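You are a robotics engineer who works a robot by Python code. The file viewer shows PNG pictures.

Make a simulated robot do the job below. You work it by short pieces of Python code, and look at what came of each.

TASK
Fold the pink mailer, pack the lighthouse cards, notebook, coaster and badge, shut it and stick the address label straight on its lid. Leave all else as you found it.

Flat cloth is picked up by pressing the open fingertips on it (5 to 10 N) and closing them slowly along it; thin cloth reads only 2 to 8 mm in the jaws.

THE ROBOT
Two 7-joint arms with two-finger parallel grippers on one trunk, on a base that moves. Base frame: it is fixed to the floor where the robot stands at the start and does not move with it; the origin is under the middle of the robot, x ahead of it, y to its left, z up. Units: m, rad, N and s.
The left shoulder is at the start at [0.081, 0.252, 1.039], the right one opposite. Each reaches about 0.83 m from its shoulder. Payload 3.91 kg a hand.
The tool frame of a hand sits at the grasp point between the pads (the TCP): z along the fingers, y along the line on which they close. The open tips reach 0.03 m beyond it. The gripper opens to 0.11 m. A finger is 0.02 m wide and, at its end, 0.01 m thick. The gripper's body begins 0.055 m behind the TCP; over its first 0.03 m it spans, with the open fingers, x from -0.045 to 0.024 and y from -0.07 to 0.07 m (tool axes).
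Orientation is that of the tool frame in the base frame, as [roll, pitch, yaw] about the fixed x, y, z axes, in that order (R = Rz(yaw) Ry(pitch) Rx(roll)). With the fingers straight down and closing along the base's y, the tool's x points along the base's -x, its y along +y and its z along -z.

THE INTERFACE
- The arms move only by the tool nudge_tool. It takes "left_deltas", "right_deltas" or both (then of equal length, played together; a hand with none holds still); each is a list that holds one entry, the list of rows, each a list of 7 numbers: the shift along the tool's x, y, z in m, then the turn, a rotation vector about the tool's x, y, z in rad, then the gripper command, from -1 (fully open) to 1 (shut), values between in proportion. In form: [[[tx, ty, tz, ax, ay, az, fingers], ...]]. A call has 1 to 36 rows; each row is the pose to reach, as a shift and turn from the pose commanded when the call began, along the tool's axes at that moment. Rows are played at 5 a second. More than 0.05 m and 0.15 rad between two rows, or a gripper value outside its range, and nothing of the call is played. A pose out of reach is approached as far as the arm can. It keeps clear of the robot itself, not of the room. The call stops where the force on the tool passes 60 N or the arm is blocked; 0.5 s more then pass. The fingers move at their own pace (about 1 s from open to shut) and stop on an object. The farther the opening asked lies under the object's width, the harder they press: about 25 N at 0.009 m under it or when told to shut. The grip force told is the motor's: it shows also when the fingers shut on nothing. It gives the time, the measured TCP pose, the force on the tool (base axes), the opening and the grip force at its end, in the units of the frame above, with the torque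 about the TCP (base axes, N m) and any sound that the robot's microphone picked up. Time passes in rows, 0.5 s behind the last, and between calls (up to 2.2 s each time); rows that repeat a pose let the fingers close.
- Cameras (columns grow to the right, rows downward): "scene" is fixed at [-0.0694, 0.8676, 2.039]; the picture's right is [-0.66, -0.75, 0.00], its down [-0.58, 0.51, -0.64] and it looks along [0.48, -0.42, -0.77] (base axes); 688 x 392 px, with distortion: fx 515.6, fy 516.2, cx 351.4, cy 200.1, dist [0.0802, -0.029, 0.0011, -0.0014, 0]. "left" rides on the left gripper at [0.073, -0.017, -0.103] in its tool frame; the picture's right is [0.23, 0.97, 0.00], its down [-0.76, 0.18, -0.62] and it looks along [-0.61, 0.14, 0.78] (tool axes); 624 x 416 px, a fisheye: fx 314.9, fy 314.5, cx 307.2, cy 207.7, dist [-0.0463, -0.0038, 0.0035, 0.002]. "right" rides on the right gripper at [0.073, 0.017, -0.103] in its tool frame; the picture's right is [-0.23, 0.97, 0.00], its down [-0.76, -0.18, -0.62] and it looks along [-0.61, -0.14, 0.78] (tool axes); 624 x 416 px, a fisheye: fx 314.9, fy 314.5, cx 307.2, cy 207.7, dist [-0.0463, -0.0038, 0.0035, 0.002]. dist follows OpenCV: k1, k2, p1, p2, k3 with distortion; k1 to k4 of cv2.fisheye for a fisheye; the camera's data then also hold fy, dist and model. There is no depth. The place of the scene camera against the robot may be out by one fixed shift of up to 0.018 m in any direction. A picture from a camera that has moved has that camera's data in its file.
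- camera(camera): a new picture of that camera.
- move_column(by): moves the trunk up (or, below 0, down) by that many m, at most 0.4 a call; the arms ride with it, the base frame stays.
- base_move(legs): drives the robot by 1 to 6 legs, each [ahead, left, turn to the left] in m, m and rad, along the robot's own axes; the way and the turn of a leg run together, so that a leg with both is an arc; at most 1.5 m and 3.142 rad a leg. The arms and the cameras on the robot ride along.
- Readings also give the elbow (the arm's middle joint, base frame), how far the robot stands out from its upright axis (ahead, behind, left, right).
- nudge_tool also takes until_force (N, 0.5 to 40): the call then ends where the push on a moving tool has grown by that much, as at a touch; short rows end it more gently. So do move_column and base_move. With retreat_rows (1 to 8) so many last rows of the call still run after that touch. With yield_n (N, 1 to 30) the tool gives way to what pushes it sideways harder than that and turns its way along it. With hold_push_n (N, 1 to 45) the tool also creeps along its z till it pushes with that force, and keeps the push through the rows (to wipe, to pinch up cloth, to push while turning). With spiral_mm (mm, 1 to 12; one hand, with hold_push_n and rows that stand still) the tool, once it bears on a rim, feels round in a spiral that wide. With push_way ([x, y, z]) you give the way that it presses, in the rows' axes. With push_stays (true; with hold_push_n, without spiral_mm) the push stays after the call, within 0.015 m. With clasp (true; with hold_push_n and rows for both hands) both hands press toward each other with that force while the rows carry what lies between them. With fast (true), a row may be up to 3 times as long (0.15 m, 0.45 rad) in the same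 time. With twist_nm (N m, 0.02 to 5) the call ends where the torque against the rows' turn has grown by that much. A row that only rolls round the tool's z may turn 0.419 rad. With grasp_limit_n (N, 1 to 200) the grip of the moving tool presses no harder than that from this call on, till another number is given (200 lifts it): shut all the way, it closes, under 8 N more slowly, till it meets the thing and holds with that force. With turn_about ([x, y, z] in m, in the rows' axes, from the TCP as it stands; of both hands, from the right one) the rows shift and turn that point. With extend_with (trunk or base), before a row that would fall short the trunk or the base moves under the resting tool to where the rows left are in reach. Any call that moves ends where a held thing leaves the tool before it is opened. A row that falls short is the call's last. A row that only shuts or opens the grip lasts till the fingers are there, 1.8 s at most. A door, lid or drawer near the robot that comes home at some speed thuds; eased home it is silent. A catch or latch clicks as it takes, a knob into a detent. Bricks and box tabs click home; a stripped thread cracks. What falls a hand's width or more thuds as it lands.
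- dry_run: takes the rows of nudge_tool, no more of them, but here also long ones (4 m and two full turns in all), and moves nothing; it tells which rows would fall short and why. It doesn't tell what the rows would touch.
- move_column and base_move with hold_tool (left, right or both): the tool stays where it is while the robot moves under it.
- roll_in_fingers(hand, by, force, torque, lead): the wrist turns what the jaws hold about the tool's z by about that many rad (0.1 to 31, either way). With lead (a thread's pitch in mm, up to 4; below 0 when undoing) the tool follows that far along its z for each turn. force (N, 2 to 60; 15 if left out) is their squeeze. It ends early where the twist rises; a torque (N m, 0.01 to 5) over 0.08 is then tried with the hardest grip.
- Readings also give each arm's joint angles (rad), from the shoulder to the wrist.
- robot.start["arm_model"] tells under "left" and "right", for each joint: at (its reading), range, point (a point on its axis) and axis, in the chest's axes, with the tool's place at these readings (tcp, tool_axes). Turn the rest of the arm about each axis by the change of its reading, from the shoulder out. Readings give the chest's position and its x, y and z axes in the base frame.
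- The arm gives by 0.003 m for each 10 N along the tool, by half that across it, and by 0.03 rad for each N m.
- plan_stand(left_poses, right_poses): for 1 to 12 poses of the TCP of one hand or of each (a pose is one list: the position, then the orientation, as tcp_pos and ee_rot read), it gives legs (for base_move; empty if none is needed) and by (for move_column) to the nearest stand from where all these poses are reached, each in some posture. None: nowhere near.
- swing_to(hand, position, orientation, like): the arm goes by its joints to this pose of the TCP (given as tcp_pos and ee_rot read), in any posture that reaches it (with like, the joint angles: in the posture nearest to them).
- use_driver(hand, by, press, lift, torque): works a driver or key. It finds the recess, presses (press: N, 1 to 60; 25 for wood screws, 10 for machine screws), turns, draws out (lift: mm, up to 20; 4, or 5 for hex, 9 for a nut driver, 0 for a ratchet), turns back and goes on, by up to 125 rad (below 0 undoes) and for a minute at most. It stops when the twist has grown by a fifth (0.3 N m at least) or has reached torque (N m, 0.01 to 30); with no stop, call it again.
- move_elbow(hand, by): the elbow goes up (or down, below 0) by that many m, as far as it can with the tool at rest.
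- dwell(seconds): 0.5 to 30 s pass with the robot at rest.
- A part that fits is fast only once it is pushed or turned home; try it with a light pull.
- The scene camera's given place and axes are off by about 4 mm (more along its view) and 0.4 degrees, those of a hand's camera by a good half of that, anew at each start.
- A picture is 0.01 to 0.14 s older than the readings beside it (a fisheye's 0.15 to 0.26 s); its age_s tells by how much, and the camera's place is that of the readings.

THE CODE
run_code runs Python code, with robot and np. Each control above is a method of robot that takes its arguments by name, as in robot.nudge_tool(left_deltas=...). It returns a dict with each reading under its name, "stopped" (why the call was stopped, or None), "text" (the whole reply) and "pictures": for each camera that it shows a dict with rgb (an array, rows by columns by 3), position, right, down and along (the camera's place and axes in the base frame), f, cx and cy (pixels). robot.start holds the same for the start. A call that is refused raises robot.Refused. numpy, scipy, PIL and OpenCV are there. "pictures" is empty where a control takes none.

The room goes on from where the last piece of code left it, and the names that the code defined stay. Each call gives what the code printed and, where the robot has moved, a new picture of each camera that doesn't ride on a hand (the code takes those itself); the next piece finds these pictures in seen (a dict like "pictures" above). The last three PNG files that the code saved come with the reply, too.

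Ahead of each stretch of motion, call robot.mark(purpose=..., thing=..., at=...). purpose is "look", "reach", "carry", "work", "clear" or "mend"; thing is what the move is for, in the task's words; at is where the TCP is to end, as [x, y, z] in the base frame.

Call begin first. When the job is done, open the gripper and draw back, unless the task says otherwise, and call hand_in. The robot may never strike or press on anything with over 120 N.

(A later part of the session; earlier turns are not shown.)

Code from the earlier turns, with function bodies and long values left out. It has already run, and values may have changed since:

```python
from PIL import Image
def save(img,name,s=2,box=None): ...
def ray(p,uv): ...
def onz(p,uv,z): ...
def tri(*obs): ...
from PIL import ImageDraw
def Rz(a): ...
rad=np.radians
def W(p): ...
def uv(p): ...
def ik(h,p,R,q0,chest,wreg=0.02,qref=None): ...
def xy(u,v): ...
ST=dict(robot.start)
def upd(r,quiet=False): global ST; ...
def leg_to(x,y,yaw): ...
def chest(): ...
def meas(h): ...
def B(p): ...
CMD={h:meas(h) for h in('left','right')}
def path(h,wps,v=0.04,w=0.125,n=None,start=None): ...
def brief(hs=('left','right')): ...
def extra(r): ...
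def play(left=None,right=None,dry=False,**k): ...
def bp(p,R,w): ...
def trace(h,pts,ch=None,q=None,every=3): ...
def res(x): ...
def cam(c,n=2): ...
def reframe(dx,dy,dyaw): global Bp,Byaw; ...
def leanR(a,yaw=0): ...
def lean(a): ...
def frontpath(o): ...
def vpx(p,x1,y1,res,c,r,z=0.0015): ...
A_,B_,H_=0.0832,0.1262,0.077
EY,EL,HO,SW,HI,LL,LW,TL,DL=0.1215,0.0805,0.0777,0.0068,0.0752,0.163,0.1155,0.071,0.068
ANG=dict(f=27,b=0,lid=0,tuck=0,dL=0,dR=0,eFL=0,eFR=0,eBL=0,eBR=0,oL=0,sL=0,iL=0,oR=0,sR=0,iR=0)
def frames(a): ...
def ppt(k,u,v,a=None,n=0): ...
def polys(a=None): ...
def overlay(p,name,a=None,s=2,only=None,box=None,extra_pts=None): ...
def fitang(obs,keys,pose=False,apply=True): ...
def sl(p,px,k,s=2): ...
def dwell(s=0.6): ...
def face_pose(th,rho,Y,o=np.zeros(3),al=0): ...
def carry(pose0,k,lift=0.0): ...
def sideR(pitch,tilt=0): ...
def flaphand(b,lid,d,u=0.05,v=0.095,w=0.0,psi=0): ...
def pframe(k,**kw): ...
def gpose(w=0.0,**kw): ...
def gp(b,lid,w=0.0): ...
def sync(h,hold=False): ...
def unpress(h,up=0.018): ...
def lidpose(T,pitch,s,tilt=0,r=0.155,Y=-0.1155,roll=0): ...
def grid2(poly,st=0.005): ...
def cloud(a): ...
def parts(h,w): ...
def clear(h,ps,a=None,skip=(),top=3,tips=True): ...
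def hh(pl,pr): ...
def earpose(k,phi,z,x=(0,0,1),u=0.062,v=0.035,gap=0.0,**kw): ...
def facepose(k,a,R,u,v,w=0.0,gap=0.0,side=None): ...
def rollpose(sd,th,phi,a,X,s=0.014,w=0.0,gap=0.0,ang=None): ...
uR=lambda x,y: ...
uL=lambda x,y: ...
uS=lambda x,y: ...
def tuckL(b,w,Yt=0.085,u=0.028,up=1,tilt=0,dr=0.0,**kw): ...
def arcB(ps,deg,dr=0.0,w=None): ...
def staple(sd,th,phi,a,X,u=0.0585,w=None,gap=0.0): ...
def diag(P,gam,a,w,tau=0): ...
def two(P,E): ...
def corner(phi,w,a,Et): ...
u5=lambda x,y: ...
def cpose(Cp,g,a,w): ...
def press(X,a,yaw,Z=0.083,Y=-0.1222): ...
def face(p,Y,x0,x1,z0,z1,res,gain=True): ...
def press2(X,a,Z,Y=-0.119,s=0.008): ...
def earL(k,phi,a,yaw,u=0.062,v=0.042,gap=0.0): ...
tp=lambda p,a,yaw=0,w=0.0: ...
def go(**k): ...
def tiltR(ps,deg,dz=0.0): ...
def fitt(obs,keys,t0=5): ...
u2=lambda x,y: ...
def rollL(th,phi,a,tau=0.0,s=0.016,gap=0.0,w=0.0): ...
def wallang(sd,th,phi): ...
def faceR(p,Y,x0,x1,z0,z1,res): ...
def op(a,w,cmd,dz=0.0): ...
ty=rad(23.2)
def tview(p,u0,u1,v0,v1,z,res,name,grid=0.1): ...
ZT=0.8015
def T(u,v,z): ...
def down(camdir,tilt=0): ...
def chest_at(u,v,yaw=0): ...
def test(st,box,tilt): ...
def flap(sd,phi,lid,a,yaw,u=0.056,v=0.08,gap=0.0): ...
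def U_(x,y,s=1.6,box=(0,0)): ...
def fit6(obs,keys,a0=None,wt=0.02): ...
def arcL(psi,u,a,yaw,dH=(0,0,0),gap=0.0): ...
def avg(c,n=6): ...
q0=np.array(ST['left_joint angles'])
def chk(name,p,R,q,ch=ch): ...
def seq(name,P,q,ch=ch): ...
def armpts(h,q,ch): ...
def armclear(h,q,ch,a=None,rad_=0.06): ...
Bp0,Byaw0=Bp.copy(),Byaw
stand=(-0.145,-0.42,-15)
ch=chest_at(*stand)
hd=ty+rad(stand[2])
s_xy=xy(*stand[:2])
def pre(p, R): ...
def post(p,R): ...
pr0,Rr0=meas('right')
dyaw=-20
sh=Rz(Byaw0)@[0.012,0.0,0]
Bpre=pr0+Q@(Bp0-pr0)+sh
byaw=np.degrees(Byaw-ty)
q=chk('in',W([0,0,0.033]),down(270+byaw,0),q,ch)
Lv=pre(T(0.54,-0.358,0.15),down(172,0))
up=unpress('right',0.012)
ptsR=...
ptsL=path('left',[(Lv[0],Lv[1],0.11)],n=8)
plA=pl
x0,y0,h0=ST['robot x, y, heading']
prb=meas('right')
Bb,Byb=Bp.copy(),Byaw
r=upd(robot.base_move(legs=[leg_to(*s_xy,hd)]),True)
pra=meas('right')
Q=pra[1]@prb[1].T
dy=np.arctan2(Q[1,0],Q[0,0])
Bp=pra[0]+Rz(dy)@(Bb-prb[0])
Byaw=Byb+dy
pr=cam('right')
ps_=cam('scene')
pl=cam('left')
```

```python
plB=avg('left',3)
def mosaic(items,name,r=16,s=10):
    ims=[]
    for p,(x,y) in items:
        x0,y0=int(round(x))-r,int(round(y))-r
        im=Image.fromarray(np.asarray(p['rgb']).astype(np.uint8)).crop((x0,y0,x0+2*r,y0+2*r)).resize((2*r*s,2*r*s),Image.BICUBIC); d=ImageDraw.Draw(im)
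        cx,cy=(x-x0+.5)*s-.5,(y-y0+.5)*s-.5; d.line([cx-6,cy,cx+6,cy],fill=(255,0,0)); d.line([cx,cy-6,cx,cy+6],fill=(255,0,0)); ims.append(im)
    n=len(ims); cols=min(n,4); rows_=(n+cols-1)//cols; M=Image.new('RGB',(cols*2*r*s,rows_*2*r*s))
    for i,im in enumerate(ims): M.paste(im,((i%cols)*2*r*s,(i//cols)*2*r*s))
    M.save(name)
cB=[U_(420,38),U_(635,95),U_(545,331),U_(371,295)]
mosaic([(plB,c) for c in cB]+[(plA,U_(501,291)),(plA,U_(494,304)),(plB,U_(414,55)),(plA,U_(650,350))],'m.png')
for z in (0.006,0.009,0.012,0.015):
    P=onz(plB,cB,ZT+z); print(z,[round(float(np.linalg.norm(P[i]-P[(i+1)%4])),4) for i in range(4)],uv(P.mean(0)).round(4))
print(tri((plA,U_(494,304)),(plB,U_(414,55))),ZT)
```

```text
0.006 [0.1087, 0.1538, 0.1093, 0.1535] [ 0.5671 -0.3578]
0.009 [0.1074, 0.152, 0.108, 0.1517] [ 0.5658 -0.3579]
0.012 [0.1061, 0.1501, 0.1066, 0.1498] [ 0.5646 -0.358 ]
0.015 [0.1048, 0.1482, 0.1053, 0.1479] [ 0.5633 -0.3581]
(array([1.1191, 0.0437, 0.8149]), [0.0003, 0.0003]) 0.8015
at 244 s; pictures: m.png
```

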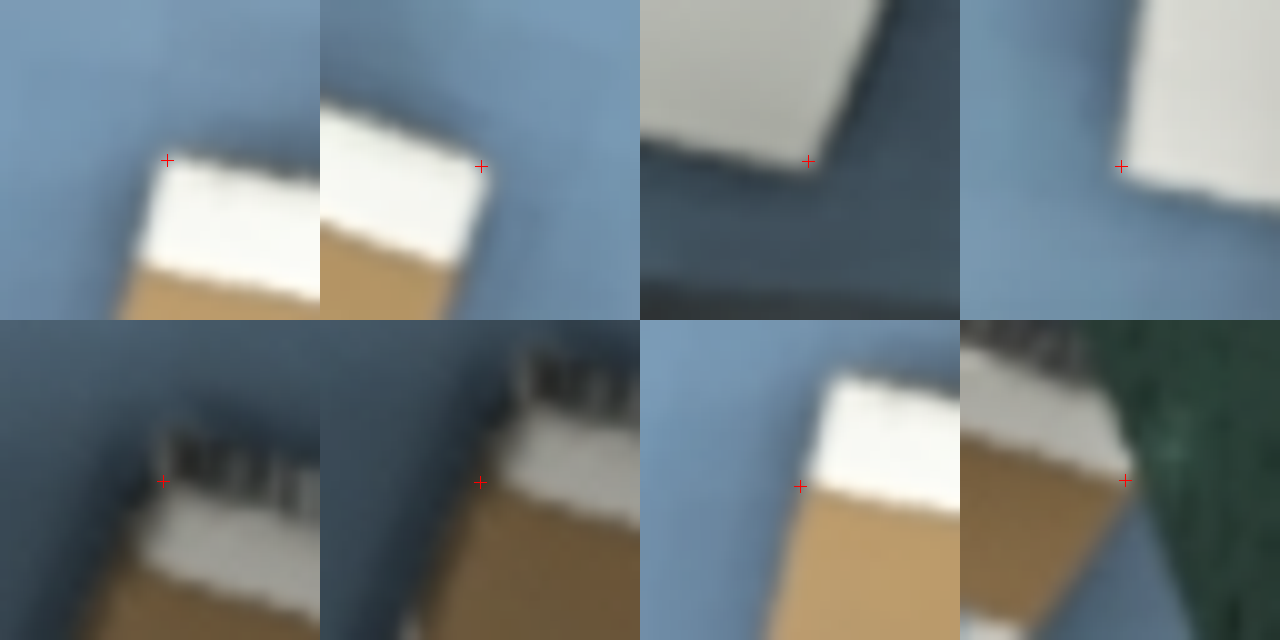

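```python
P=onz(plB,cB,ZT+0.014); cc=P.mean(0); ax=(P[2]+P[3]-P[0]-P[1]); cyaw=np.degrees(np.arctan2(ax[1],ax[0])-ty); print(uv(cc),cyaw)
Bp[2]=ZT; byaw=np.degrees(Byaw-ty)
pR,RR=meas('right'); pRb=B(pR); print(pRb)
dn=np.r_[pR[:2],ZT+0.0575]
ptsR=[(pR*0.6+dn*0.4,RR,0.0),(pR*0.2+dn*0.8,RR,0.0),(dn,RR,0.0)]
ptsL=path('left',[(np.r_[cc[:2],ZT+0.10],down(180+cyaw),0.11)],n=3)
robot.mark(purpose='carry',thing='pink mailer, set down for packing',at=list(map(float,dn)))
r=go(right=ptsR+[(dn,RR,0.032)],left=ptsL+[ptsL[-1]])
wpsR=[(np.r_[pR[:2],ZT+0.105],RR,0.032),bp((-0.042,-0.145,0.142),leanR(10),0.028),bp((-0.02,-0.22,0.15),leanR(28),0.0),bp((0.01,-0.265,0.135),leanR(38),0.0)]
ptsR=path('right',wpsR,v=0.03)
for p in ptsR: print(B(p[0]).round(3),clear('right',p,top=2))
trace('right',ptsR,every=4)
pl=cam('left'); pr=cam('right'); overlay(pr,'r.png',s=1.6); save(pl['rgb'],'l.png',1.6)
```

```text
[ 0.5637 -0.3581] -9.260893373007162
[-0.0444 -0.1265  0.0853]
  >> left joints allow a turn about the tool's z of: [0.349, -5.76]
  >> right joints allow a turn about the tool's z of: [4.363, -1.745]
  >> stops so far: 1, the hardest at 67 N
t 245.8 stopped None
left tcpB [0.0884 0.3184 0.0984] zB [-0.004 -0.003 -1.   ] F_B [ 0.1  0.4 -0.4] T_B [0.02 0.01 0.03] w 0.1099 gf 0.1 q [ 1.83  0.37 -1.3   0.83 -1.83  1.59 -2.61] elb z 1.0909 err mm [ 0.  -0.7 -1.6]
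right tcpB [-0.0466 -0.127   0.0596] zB [ 0.001 -0.014 -1.   ] F_B [-0.4  1.1 -0.3] T_B [-0.01 -0.02 -0.02] w 0.032 gf 0.1 q [ 2.09  0.6  -1.97  2.12 -1.71  1.25 -1.27] elb z 1.1539 err mm [-2.1 -0.5  2.1]
[-0.044 -0.127  0.087] tip+/iR 7 fin+/sR 8
[-0.044 -0.128  0.114] tip+/sR 10 tip+/iR 10
[-0.043 -0.141  0.139] body/dR 26 tip+/sR 33
[-0.038 -0.161  0.146] body/dR 22 tip+/sR 44
[-0.03  -0.19   0.149] body/dR 27 tip+/sR 62
[-0.02  -0.219  0.15 ] body/dR 61 fin+/dR 85
[-0.007 -0.243  0.146] body/dR 91 tip+/dR 101
[ 0.01  -0.265  0.135] tip-/table 107 tip+/table 113
   0 [ 2.14  0.61 -1.93  2.14 -1.64  1.29 -1.28] err 0.0000 elbowB [ 0.01 -0.41  0.37]
   4 [ 2.19  1.12 -1.83  2.36 -1.6   1.07 -1.57] err 0.0001 elbowB [-0.06 -0.56  0.37]
   7 [ 2.09  1.48 -1.85  2.24 -1.33  0.82 -2.2 ] err 0.0001 elbowB [-0.15 -0.64  0.34]
at 246 s; pictures: scene, r.png, l.png
```

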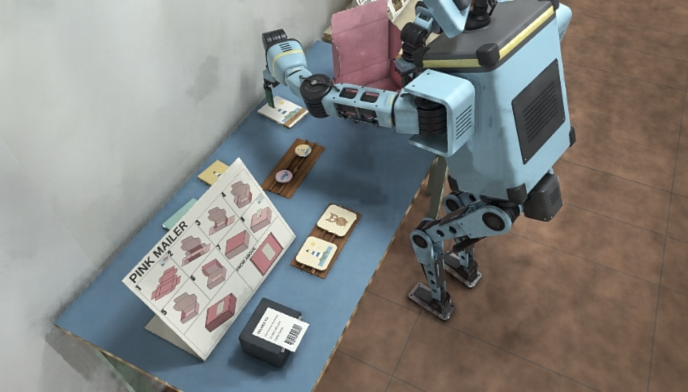

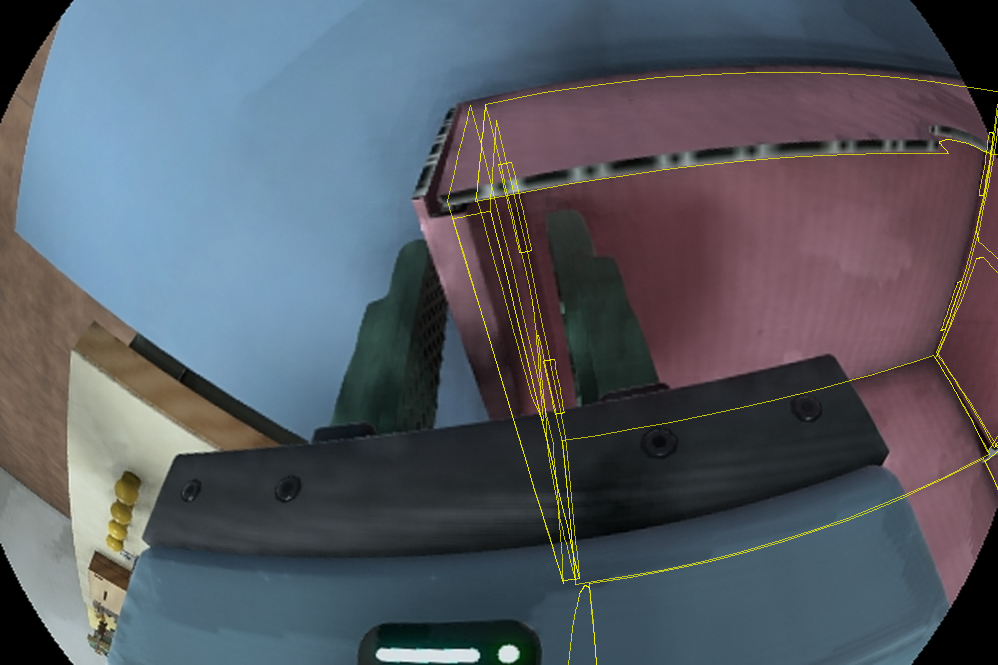

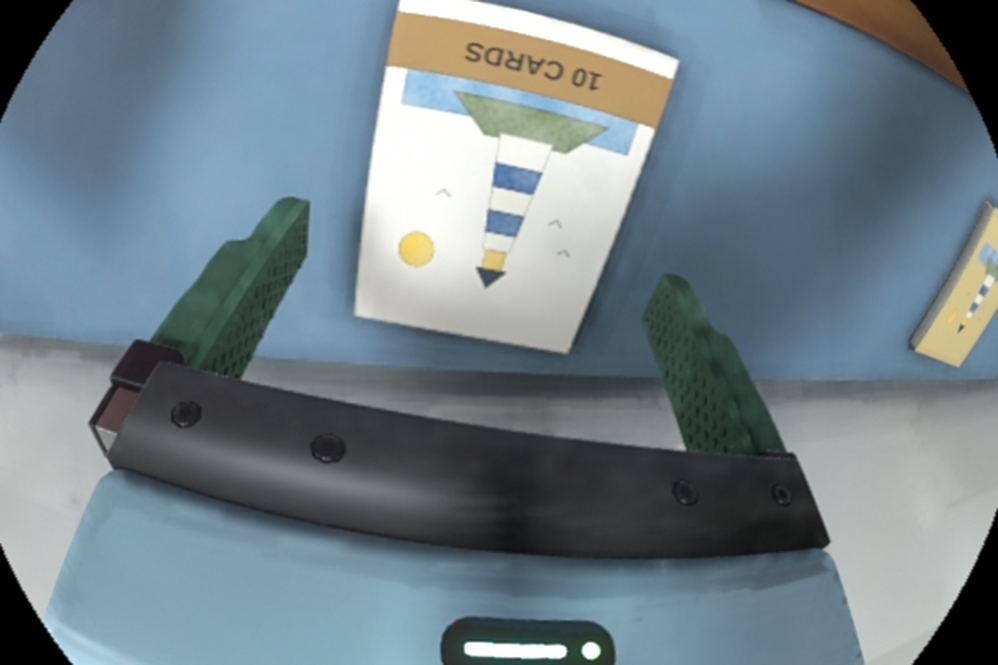

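```python
plC=pl; reframe(-0.002,-0.003,0)
cC=[U_(679,61),U_(569,353),U_(355,315)]
for a,b in zip(cB[1:],cC): print(tri((plB,a),(plC,b)))
P2=onz(plC,cC,ZT+0.014); print([uv(p).round(4) for p in P2],[uv(p).round(4) for p in P[1:]])
tgt=np.r_[cc[:2],ZT+0.053]
ptsL=path('left',[(tgt,down(180+cyaw),0.11)],n=4)
robot.mark(purpose='reach',thing='lighthouse cards',at=list(map(float,tgt)))
r=go(right=ptsR,left=ptsL)
plD=avg('left',3); save(plD['rgb'],'l.png',1.6); pr=cam('right'); overlay(pr,'r.png',s=1.6); print(uv(meas('left')[0]),uv(cc))
```

```text
(array([1.0852, 0.1519, 0.7988]), [0.0017, 0.0017])
(array([1.2112, 0.1671, 0.8437]), [0.0002, 0.0002])
(array([1.2593, 0.0798, 0.8097]), [0.0015, 0.0015])
[array([ 0.5024, -0.2929]), array([ 0.6476, -0.316 ]), array([ 0.631 , -0.4201])] [array([ 0.4987, -0.2942]), array([ 0.6457, -0.3179]), array([ 0.6286, -0.4222])]
  >> left joints allow a turn about the tool's z of: [0.349, -5.76]
  >> right joints allow a turn about the tool's z of: [5.236, -0.698]
  >> stops so far: 1, the hardest at 67 N
t 247.9 stopped None
left tcpB [0.0923 0.322  0.0516] zB [-0.004 -0.003 -1.   ] F_B [ 0.9 -0.3 -0.6] T_B [ 0.   -0.01 -0.01] w 0.1099 gf 0.1 q [ 1.77  0.34 -1.32  0.76 -1.85  1.51 -2.64] elb z 1.0729 err mm [ 1.9 -0.1 -1.4]
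right tcpB [ 0.0132 -0.2641  0.137 ] zB [ 0.002  0.62  -0.785] F_B [ 0.1 -0.3  0.5] T_B [0.   0.03 0.01] w 0.0 gf 18.1 q [ 2.04  1.49 -1.8   2.24 -1.32  0.83 -2.21] elb z 1.1405 err mm [ 1.2 -2.1  2. ]
[ 0.5653 -0.3593] [ 0.5637 -0.3581]
at 248 s; pictures: scene, l.png, r.png
```

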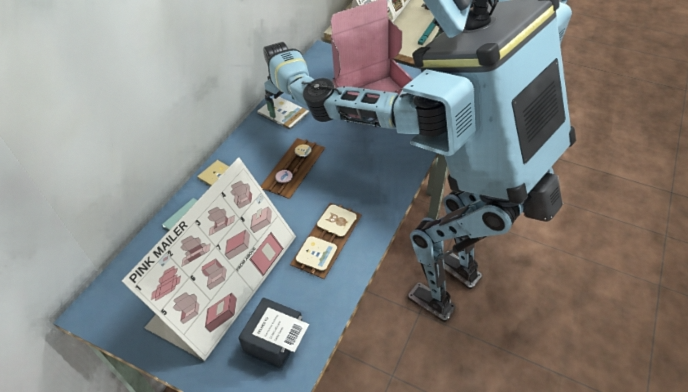

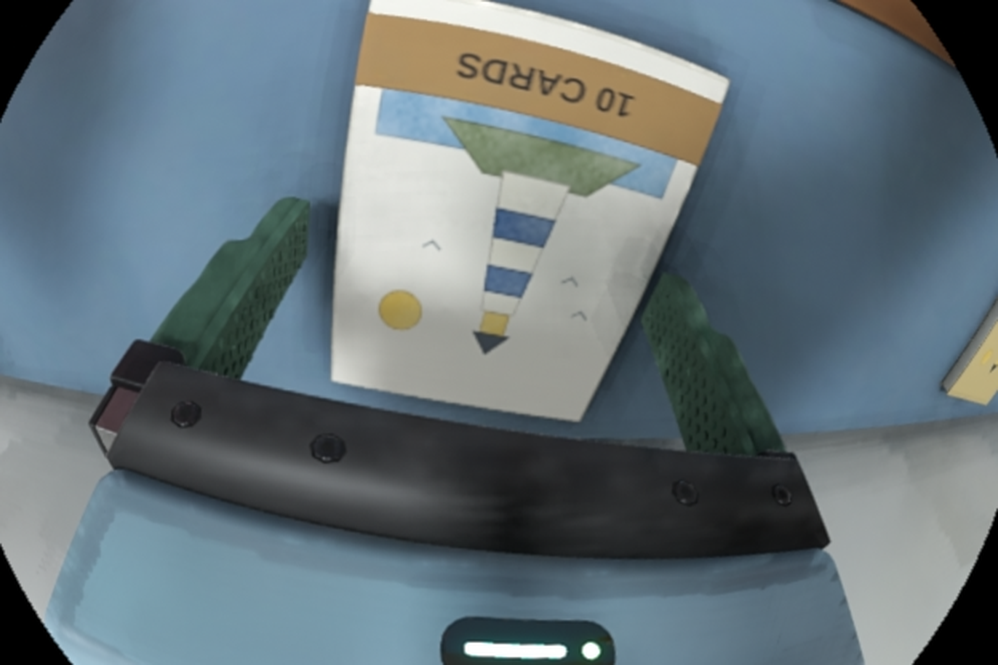

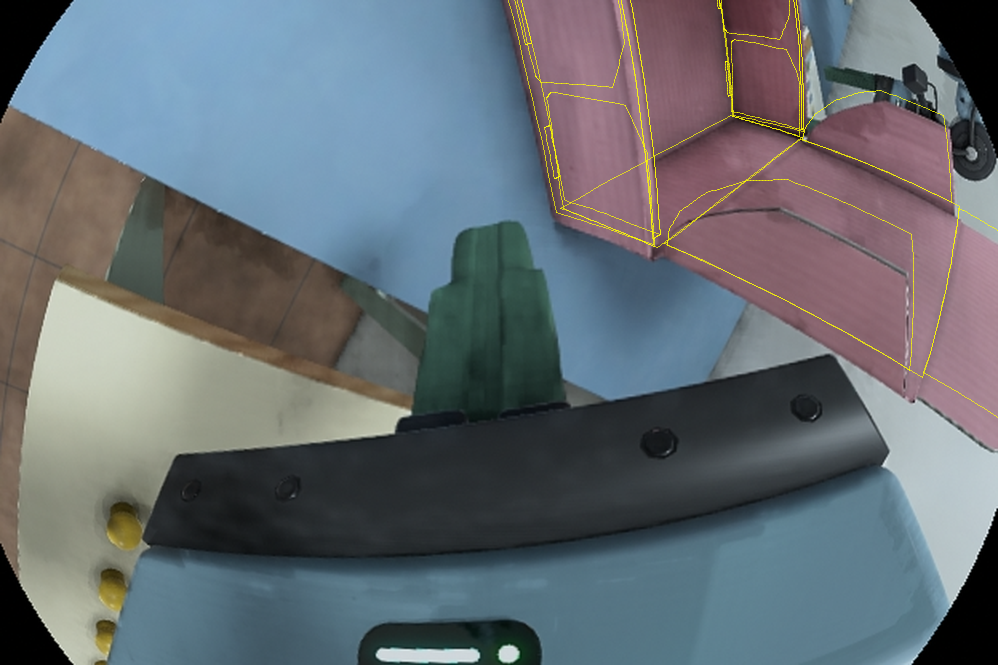

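```python
def toolframe(p,h):
    # tool pose recovered from the picture's own camera pose
    return None
_p=robot.camera(camera='left'); upd(_p,True); pT,RT=meas('left'); print(uv(pT),pT[2]-ZT)
plD=avg('left',3)
def ontool(p,px,z,h='left'):
    pT,RT=meas(h); o=RT.T@(p['position']-pT); d=ray(p,px)@RT; return o+d*((z-o[2])/d[:,2])[:,None]
fp=[U_(310,203),U_(307,252),U_(661,277),U_(642,318)]
ce=[U_(729,78),U_(580,421),U_(331,380),U_(356,85),U_(699,166)]
mosaic([(plD,c) for c in fp+ce[:4]],'m.png')
print(ontool(plD,fp,0.0285).round(4))
for z in (0.036,0.038,0.040,0.042):
    C=ontool(plD,ce,z); print(z,C[:,:2].round(4).tolist(),'len',np.linalg.norm(C[0]-C[1]).round(4),'wid',np.linalg.norm(C[1]-C[2]).round(4),np.linalg.norm(C[3]-C[4]).round(4))
```

```text
[ 0.5653 -0.3593] 0.05159999999999998
[[ 0.0066 -0.0555  0.0285]
 [-0.0107 -0.0557  0.0285]
 [ 0.0055  0.0564  0.0285]
 [-0.0115  0.0566  0.0285]]
0.036 [[0.0737, 0.0559], [-0.0732, 0.0569], [-0.0732, -0.0477], [0.0427, -0.0474], [0.0432, 0.057]] len 0.1469 wid 0.1046 0.1044
0.038 [[0.0737, 0.0569], [-0.0752, 0.0579], [-0.0753, -0.0482], [0.0423, -0.0479], [0.0428, 0.058]] len 0.149 wid 0.1061 0.1059
0.04 [[0.0737, 0.058], [-0.0773, 0.059], [-0.0774, -0.0486], [0.0419, -0.0483], [0.0423, 0.0591]] len 0.1511 wid 0.1076 0.1074
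0.042 [[0.0737, 0.059], [-0.0794, 0.06], [-0.0795, -0.0491], [0.0414, -0.0488], [0.0419, 0.0601]] len 0.1532 wid 0.1091 0.1089
at 248 s; pictures: m.png
```

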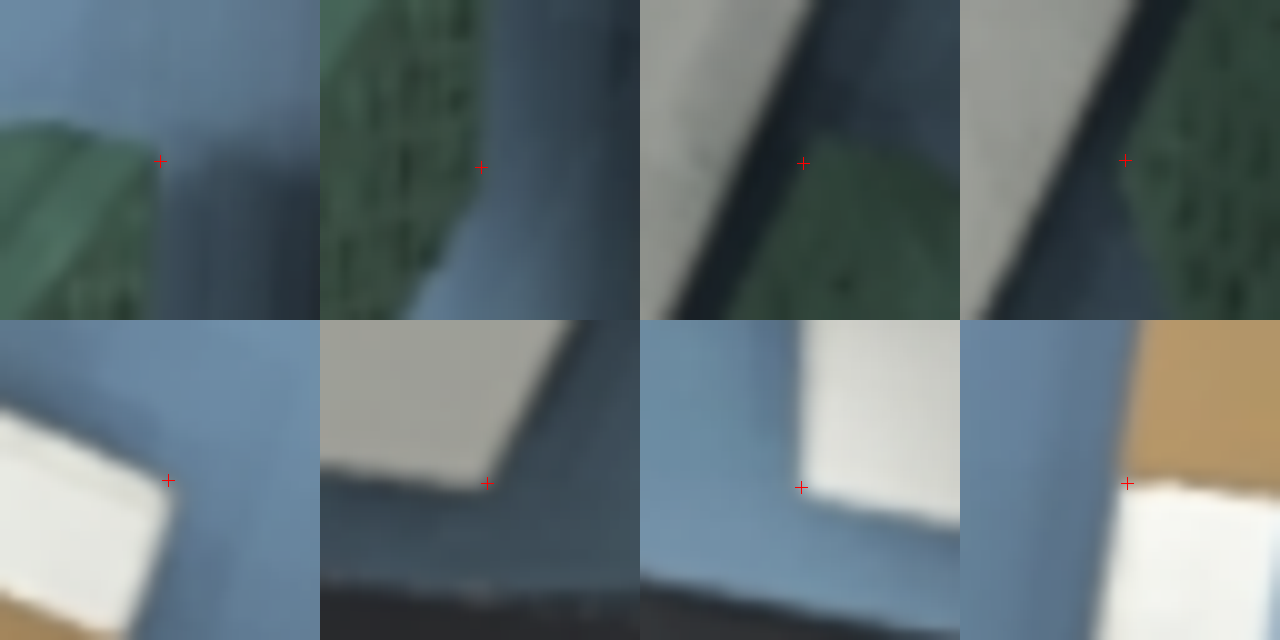

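```python
p,R=meas('left'); CMD['left']=(p,R)
y=R[:,1]*0.0042; Z=np.array([0,0,1.])
pts=[(p+y-Z*0.001,R,0.11),(p+y-Z*0.004,R,0.11),(p+y-Z*0.012,R,0.11),(p+y-Z*0.0203,R,0.11)]
robot.mark(purpose='reach',thing='lighthouse cards',at=list(map(float,pts[-1][0])))
r=go(left=pts,until_force=5); print(uv(meas('left')[0]),meas('left')[0][2]-ZT)
pl=cam('left'); save(pl['rgb'],'l.png',1.6)
```

```text
>> left joints allow a turn about the tool's z of: [0.349, -5.76]
  >> stops so far: 1, the hardest at 67 N
t 249.4 stopped None
left tcpB [0.0909 0.3251 0.0318] zB [-0.004 -0.003 -1.   ] F_B [ 0.4 -0.1  0.3] T_B [-0.03 -0.03  0.  ] w 0.1099 gf 0.0 q [ 1.74  0.33 -1.33  0.72 -1.86  1.47 -2.67] elb z 1.0647 err mm [ 0.3 -0.6  0.5]
[ 0.5659 -0.3558] 0.03180000000000005
at 249 s; pictures: scene, l.png
```

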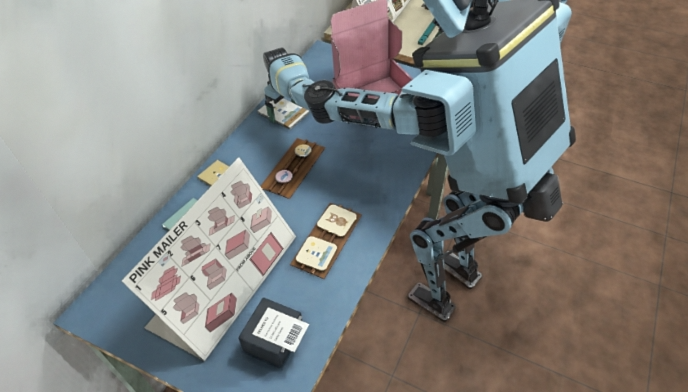

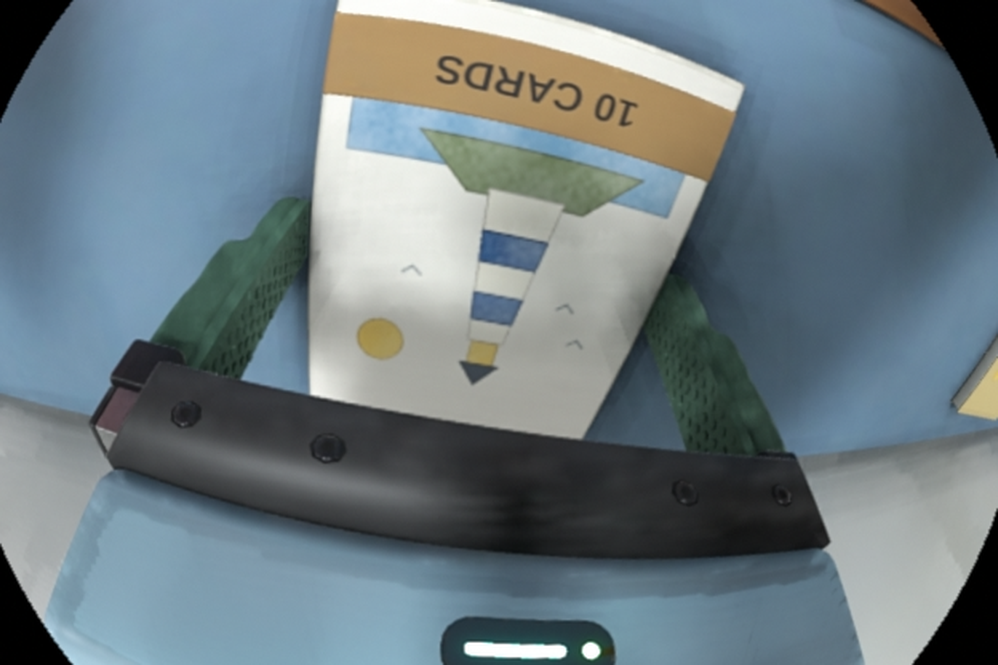

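```python
pr=avg('right',2); ps_=cam('scene')
obs=[(pr,U_(556,222),None,0.0815,-B_),(pr,U_(656,259),'oR',HO,0.0815),(pr,U_(733,117),None,A_,0.117),(pr,U_(803,140),'lid',0,LW),(pr,U_(912,402),'lid',LL,-LW),(pr,U_(955,213),'lid',LL,LW),(pr,U_(779,208),'dR',0.068,0.072),(pr,U_(907,272),'dR',0.068,0.132),(pr,U_(886,102),'dL',0.068,0.072)]
fitang(obs,['b','lid','dR','dL'],pose=True)
overlay(pr,'r.png',s=1.6); overlay(ps_,'s.png',s=6,box=(310,0,450,120))
HELD={'left':None,'right':None}
_parts=parts
def parts(h,w):
    P=_parts(h,w)
    if HELD[h] is not None: P['held']=HELD[h]
    return P
def show(h,pts,ch=None,top=2):
    q=np.array(ST[h+'_joint angles']); ch=ch or chest()
    for i,p in enumerate(pts):
        q,e,el=ik(h,p[0],p[1],q,ch); print(i,B(p[0]).round(3),clear(h,p,top=top),armclear(h,q,ch),q.round(2),'ERR %.3f'%e if e>1e-3 else '')
HELD['left']=([0,0,0.026],[0.074,0.0525,0.006])
byaw=np.degrees(Byaw-ty); RB=down(270+byaw); p,R=CMD['left']
wps=[(p+[0,0,0.03],R,0.095),bp((0.03,0.29,0.125),Rz(-Byaw)@down(185),0.095),bp((-0.06,0.19,0.142),Rz(-Byaw)@down(212),0.095),bp((-0.068,0.09,0.142),Rz(-Byaw)@down(230),0.095),bp((-0.04,0.015,0.14),Rz(-Byaw)@RB,0.095),(W([0,-0.003,0.125]),RB,0.095)]
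pts=path('left',wps,v=0.035,start=(p,R,0.095)); show('left',pts)
```

```text
pose mm,deg [ 2.06 -8.17  2.19] {'b': np.float64(83.9), 'lid': np.float64(1.8), 'dR': np.float64(80.8), 'dL': np.float64(52.9)} res px [-0.2  0.2 -2.2 -1.  -1.8  0.2 -0.9  1.6  2.7 -0.7  3.7 -0.5  2.8  2.7  0.3 -0.4  0.6 -0.1]
0 [0.101 0.33  0.064] held/table 31 tip+/table 35 forearm/dL 120 [ 1.78  0.36 -1.32  0.78 -1.84  1.53 -2.63] 
1 [0.087 0.323 0.09 ] held/table 57 tip+/table 61 forearm/dL 122 [ 1.79  0.44 -1.3   0.96 -1.83  1.59 -2.46] 
2 [0.059 0.308 0.111] held/table 79 body/dL 82 forearm/dL 115 [ 1.79  0.53 -1.28  1.2  -1.82  1.65 -2.24] 
3 [0.031 0.291 0.125] body/dL 62 held/dL 73 forearm/dL 108 [ 1.78  0.6  -1.27  1.4  -1.8   1.69 -2.05] 
4 [0.006 0.272 0.131] body/dL 47 held/oL 59 forearm/dL 103 [ 1.76  0.65 -1.25  1.55 -1.79  1.72 -1.83] 
5 [-0.02   0.248  0.137] body/dL 38 held/sL 39 forearm/dL 100 [ 1.74  0.68 -1.23  1.7  -1.77  1.75 -1.6 ] 
6 [-0.044  0.221  0.14 ] held/sL 29 held/oL 29 forearm/dL 101 [ 1.72  0.68 -1.22  1.82 -1.76  1.77 -1.37] 
7 [-0.059  0.194  0.142] held/iL 30 held/sL 30 forearm/dL 103 [ 1.71  0.65 -1.22  1.9  -1.76  1.79 -1.16] 
8 [-0.066  0.164  0.142] held/iL 30 held/sL 30 forearm/dL 103 [ 1.71  0.6  -1.23  1.93 -1.76  1.81 -0.97] 
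9 [-0.07   0.13   0.142] held/iL 30 held/sL 30 forearm/dL 108 [ 1.7   0.52 -1.24  1.95 -1.77  1.83 -0.77] 
10 [-0.069  0.096  0.142] held/iL 30 held/sL 30 forearm/dL 115 [ 1.7   0.43 -1.25  1.93 -1.78  1.84 -0.6 ] 
11 [-0.061  0.062  0.142] held/iL 30 held/sL 30 forearm/tuck 111 [ 1.71  0.33 -1.26  1.87 -1.8   1.85 -0.5 ] 
12 [-0.049  0.03   0.141] held/f 30 held/sL 32 forearm/tuck 99 [ 1.72  0.23 -1.28  1.79 -1.82  1.84 -0.43] 
13 [-0.032  0.008  0.138] held/f 27 tip+/f 30 forearm/tuck 82 [ 1.73  0.15 -1.29  1.69 -1.84  1.83 -0.41] 
14 [ 0.    -0.003  0.125] cam/dR 22 body/lid 28 forearm/tuck 49 [ 1.74  0.08 -1.31  1.52 -1.87  1.78 -0.5 ]
at 249 s; pictures: r.png, s.png
```

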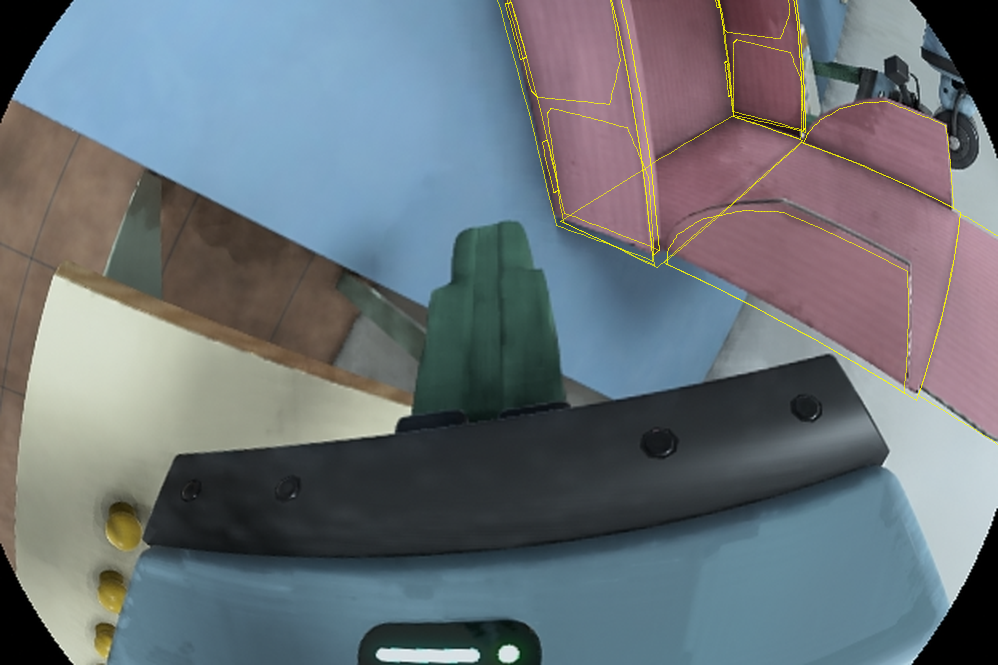

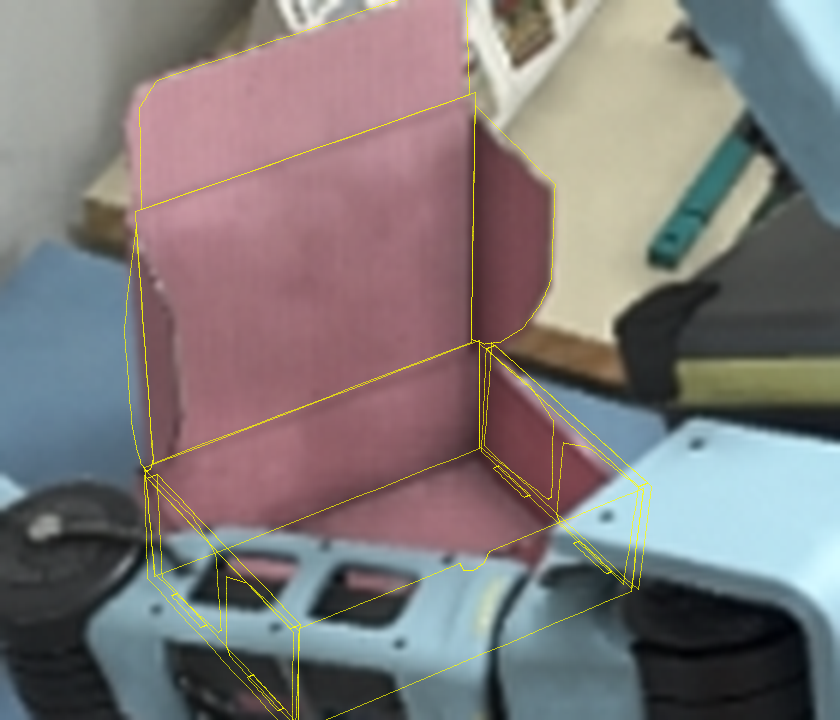

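```python
save(pr['rgb'],'r.png',4,(300,0,624,290))
save(ps_['rgb'],'s.png',8,(320,0,430,110))
```

```text
at 249 s; pictures: r.png, s.png
```

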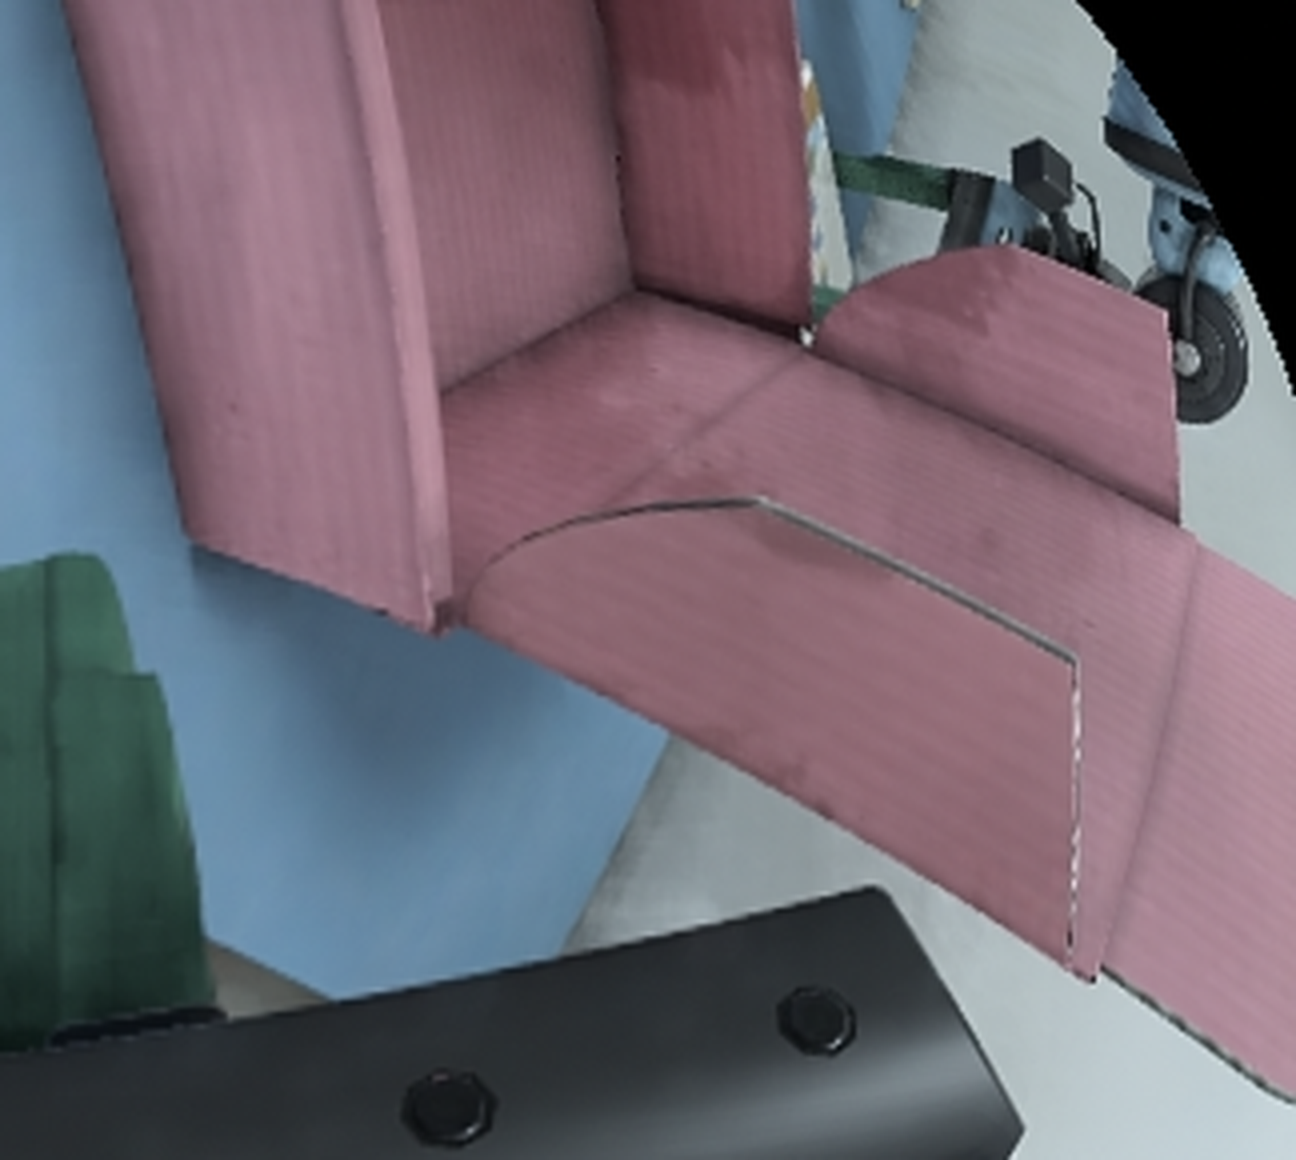

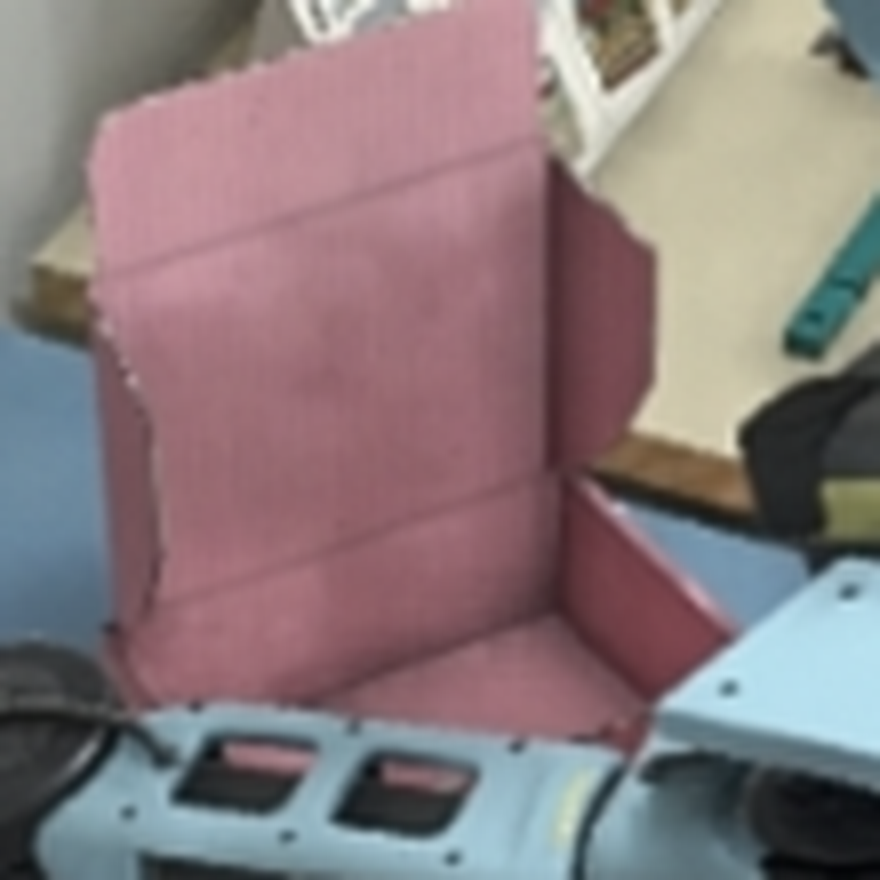

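```python
R4=lambda x,y:U_(x,y,4,(300,0)); S8=lambda x,y:U_(x,y,8,(320,0))
ANG['dL']=80
obs=[(pr,R4(188,537),None,0.0815,-B_-0.001),(pr,R4(430,632),'oR',HO,0.0815),(pr,R4(635,289),None,A_-0.001,0.117),(pr,R4(805,346),'lid',0,LW),(pr,R4(1092,982),'lid',LL,-LW),(pr,R4(1195,537),'lid',LL,LW),(pr,R4(760,500),'dR',0.068,0.072),(pr,R4(1076,659),'dR',0.068,0.132),(pr,R4(1014,245),'dL',0.068,0.072),(pr,R4(1166,311),'dL',0.068,0.132),
(ps_,S8(557,610),None,A_-0.001,-0.117),(ps_,S8(655,250),'dR',0.068,0.132),(ps_,S8(545,137),'lid',LL,-LW),(ps_,S8(152,415),'dL',0.068,0.132),(ps_,S8(95,283),'lid',LL,LW)]
fitang(obs,['b','lid','dR','dL'],pose=True)
overlay(pr,'r.png',s=1.6); overlay(ps_,'s.png',s=6,box=(310,0,450,120)); print(uv(Bp),np.degrees(Byaw-ty))
```

```text
pose mm,deg [-1.44  3.5  -1.47] {'b': np.float64(85.3), 'lid': np.float64(-0.5), 'dR': np.float64(78.8), 'dL': np.float64(80.8)} res px [-0.1  0.8  1.1 -2.2 -1.9  1.4  0.3  2.4  1.6  1.2  1.7 -0.2  1.8  1.5  1.1 -0.1 -0.2 -1.2  0.9 -1.2 -0.2 -0.2  1.3 -0.2  1.5 -1.1  0.5  1.2  0.1 -0.3]
[ 0.3039 -0.5757] -33.93737736894074
at 249 s; pictures: r.png, s.png
```

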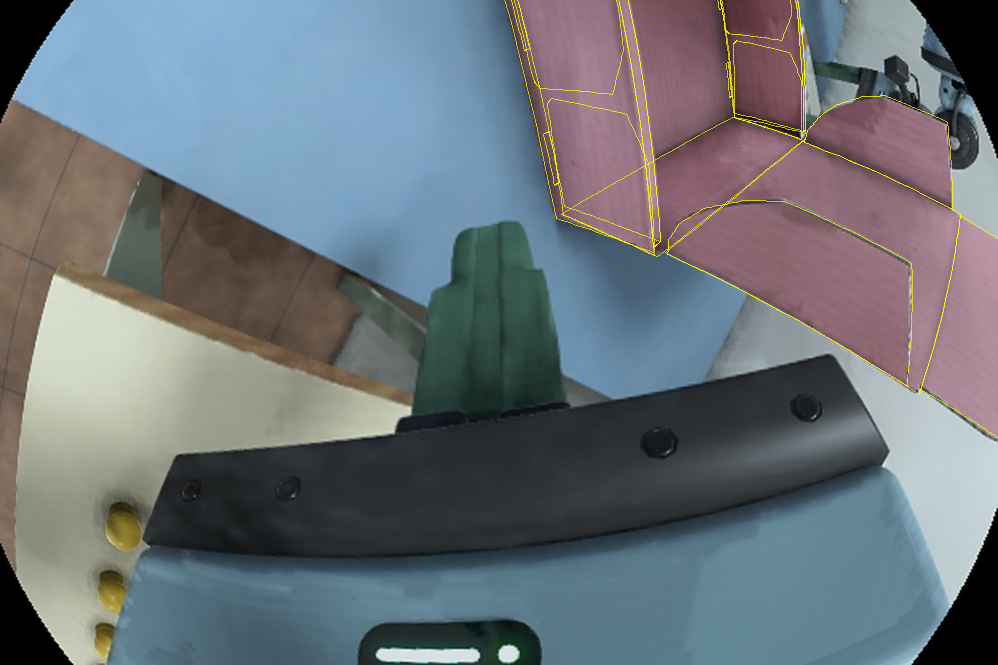

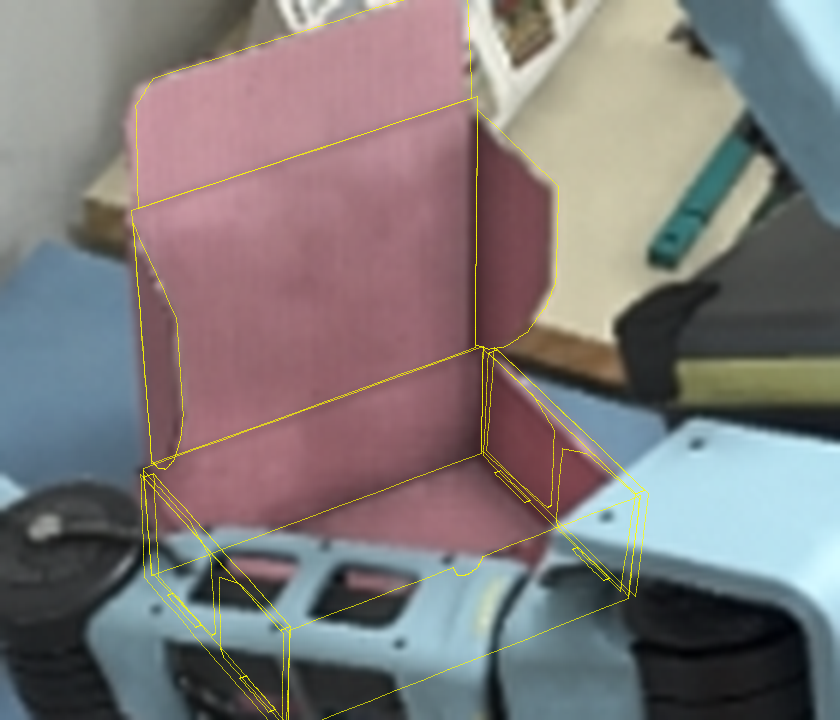

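```python
byaw=np.degrees(Byaw-ty); RB=down(270+byaw); p,R=CMD['left']
robot.mark(purpose='reach',thing='lighthouse cards',at=list(map(float,p)))
r=go(left=[(p,R,0.09)],grasp_limit_n=15)
assert 0.098<ST['left_width']<0.108
def dB(cd,t=0): return Rz(-Byaw)@down(cd,t)
wps=[(p+[0,0,0.03],R,0.09),bp((0.03,0.29,0.125),dB(185),0.09),bp((-0.06,0.19,0.142),dB(212),0.09),bp((-0.068,0.09,0.142),dB(230),0.09),bp((-0.04,0.02,0.14),dB(270+byaw),0.09),(W([0,0.0,0.125]),RB,0.09)]
pts=path('left',wps,v=0.033)
robot.mark(purpose='carry',thing='lighthouse cards',at=list(map(float,W([0,0,0.034]))))
r=go(left=pts)
robot.camera(camera='left'); pl=cam('left'); pr=cam('right'); overlay(pl,'l.png',s=1.6); overlay(pr,'r.png',s=1.6)
```

```text
>> left_mean force: [0.02, -0.04, 0.37]
  >> right_mean force: [0.2, 0.09, -0.01]
  >> left joints allow a turn about the tool's z of: [0.349, -5.76]
  >> stops so far: 1, the hardest at 67 N
t 250.0 stopped None
left tcpB [0.0946 0.3287 0.0318] zB [-0.004 -0.003 -1.   ] F_B [-0.2  0.4  0.1] T_B [ 0.02 -0.01  0.02] w 0.1076 gf 14.7 q [ 1.74  0.33 -1.33  0.72 -1.86  1.47 -2.67] elb z 1.0647 err mm [ 0.3 -0.6  0.5]
  >> left joints allow a turn about the tool's z of: [2.443, -3.491]
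  >> stops so far: 1, the hardest at 67 N
t 253.6 stopped None
left tcpB [-0.0019 -0.0012  0.1245] zB [ 0.004  0.001 -1.   ] F_B [ 1.1  1.5 -0.9] T_B [-0.03  0.03  0.  ] w 0.1075 gf 14.7 q [ 1.81  0.12 -1.4   1.55 -1.8   1.71 -0.51] elb z 1.0798 err mm [-1.9 -1.2 -0.5]
at 254 s; pictures: scene, l.png, r.png
```

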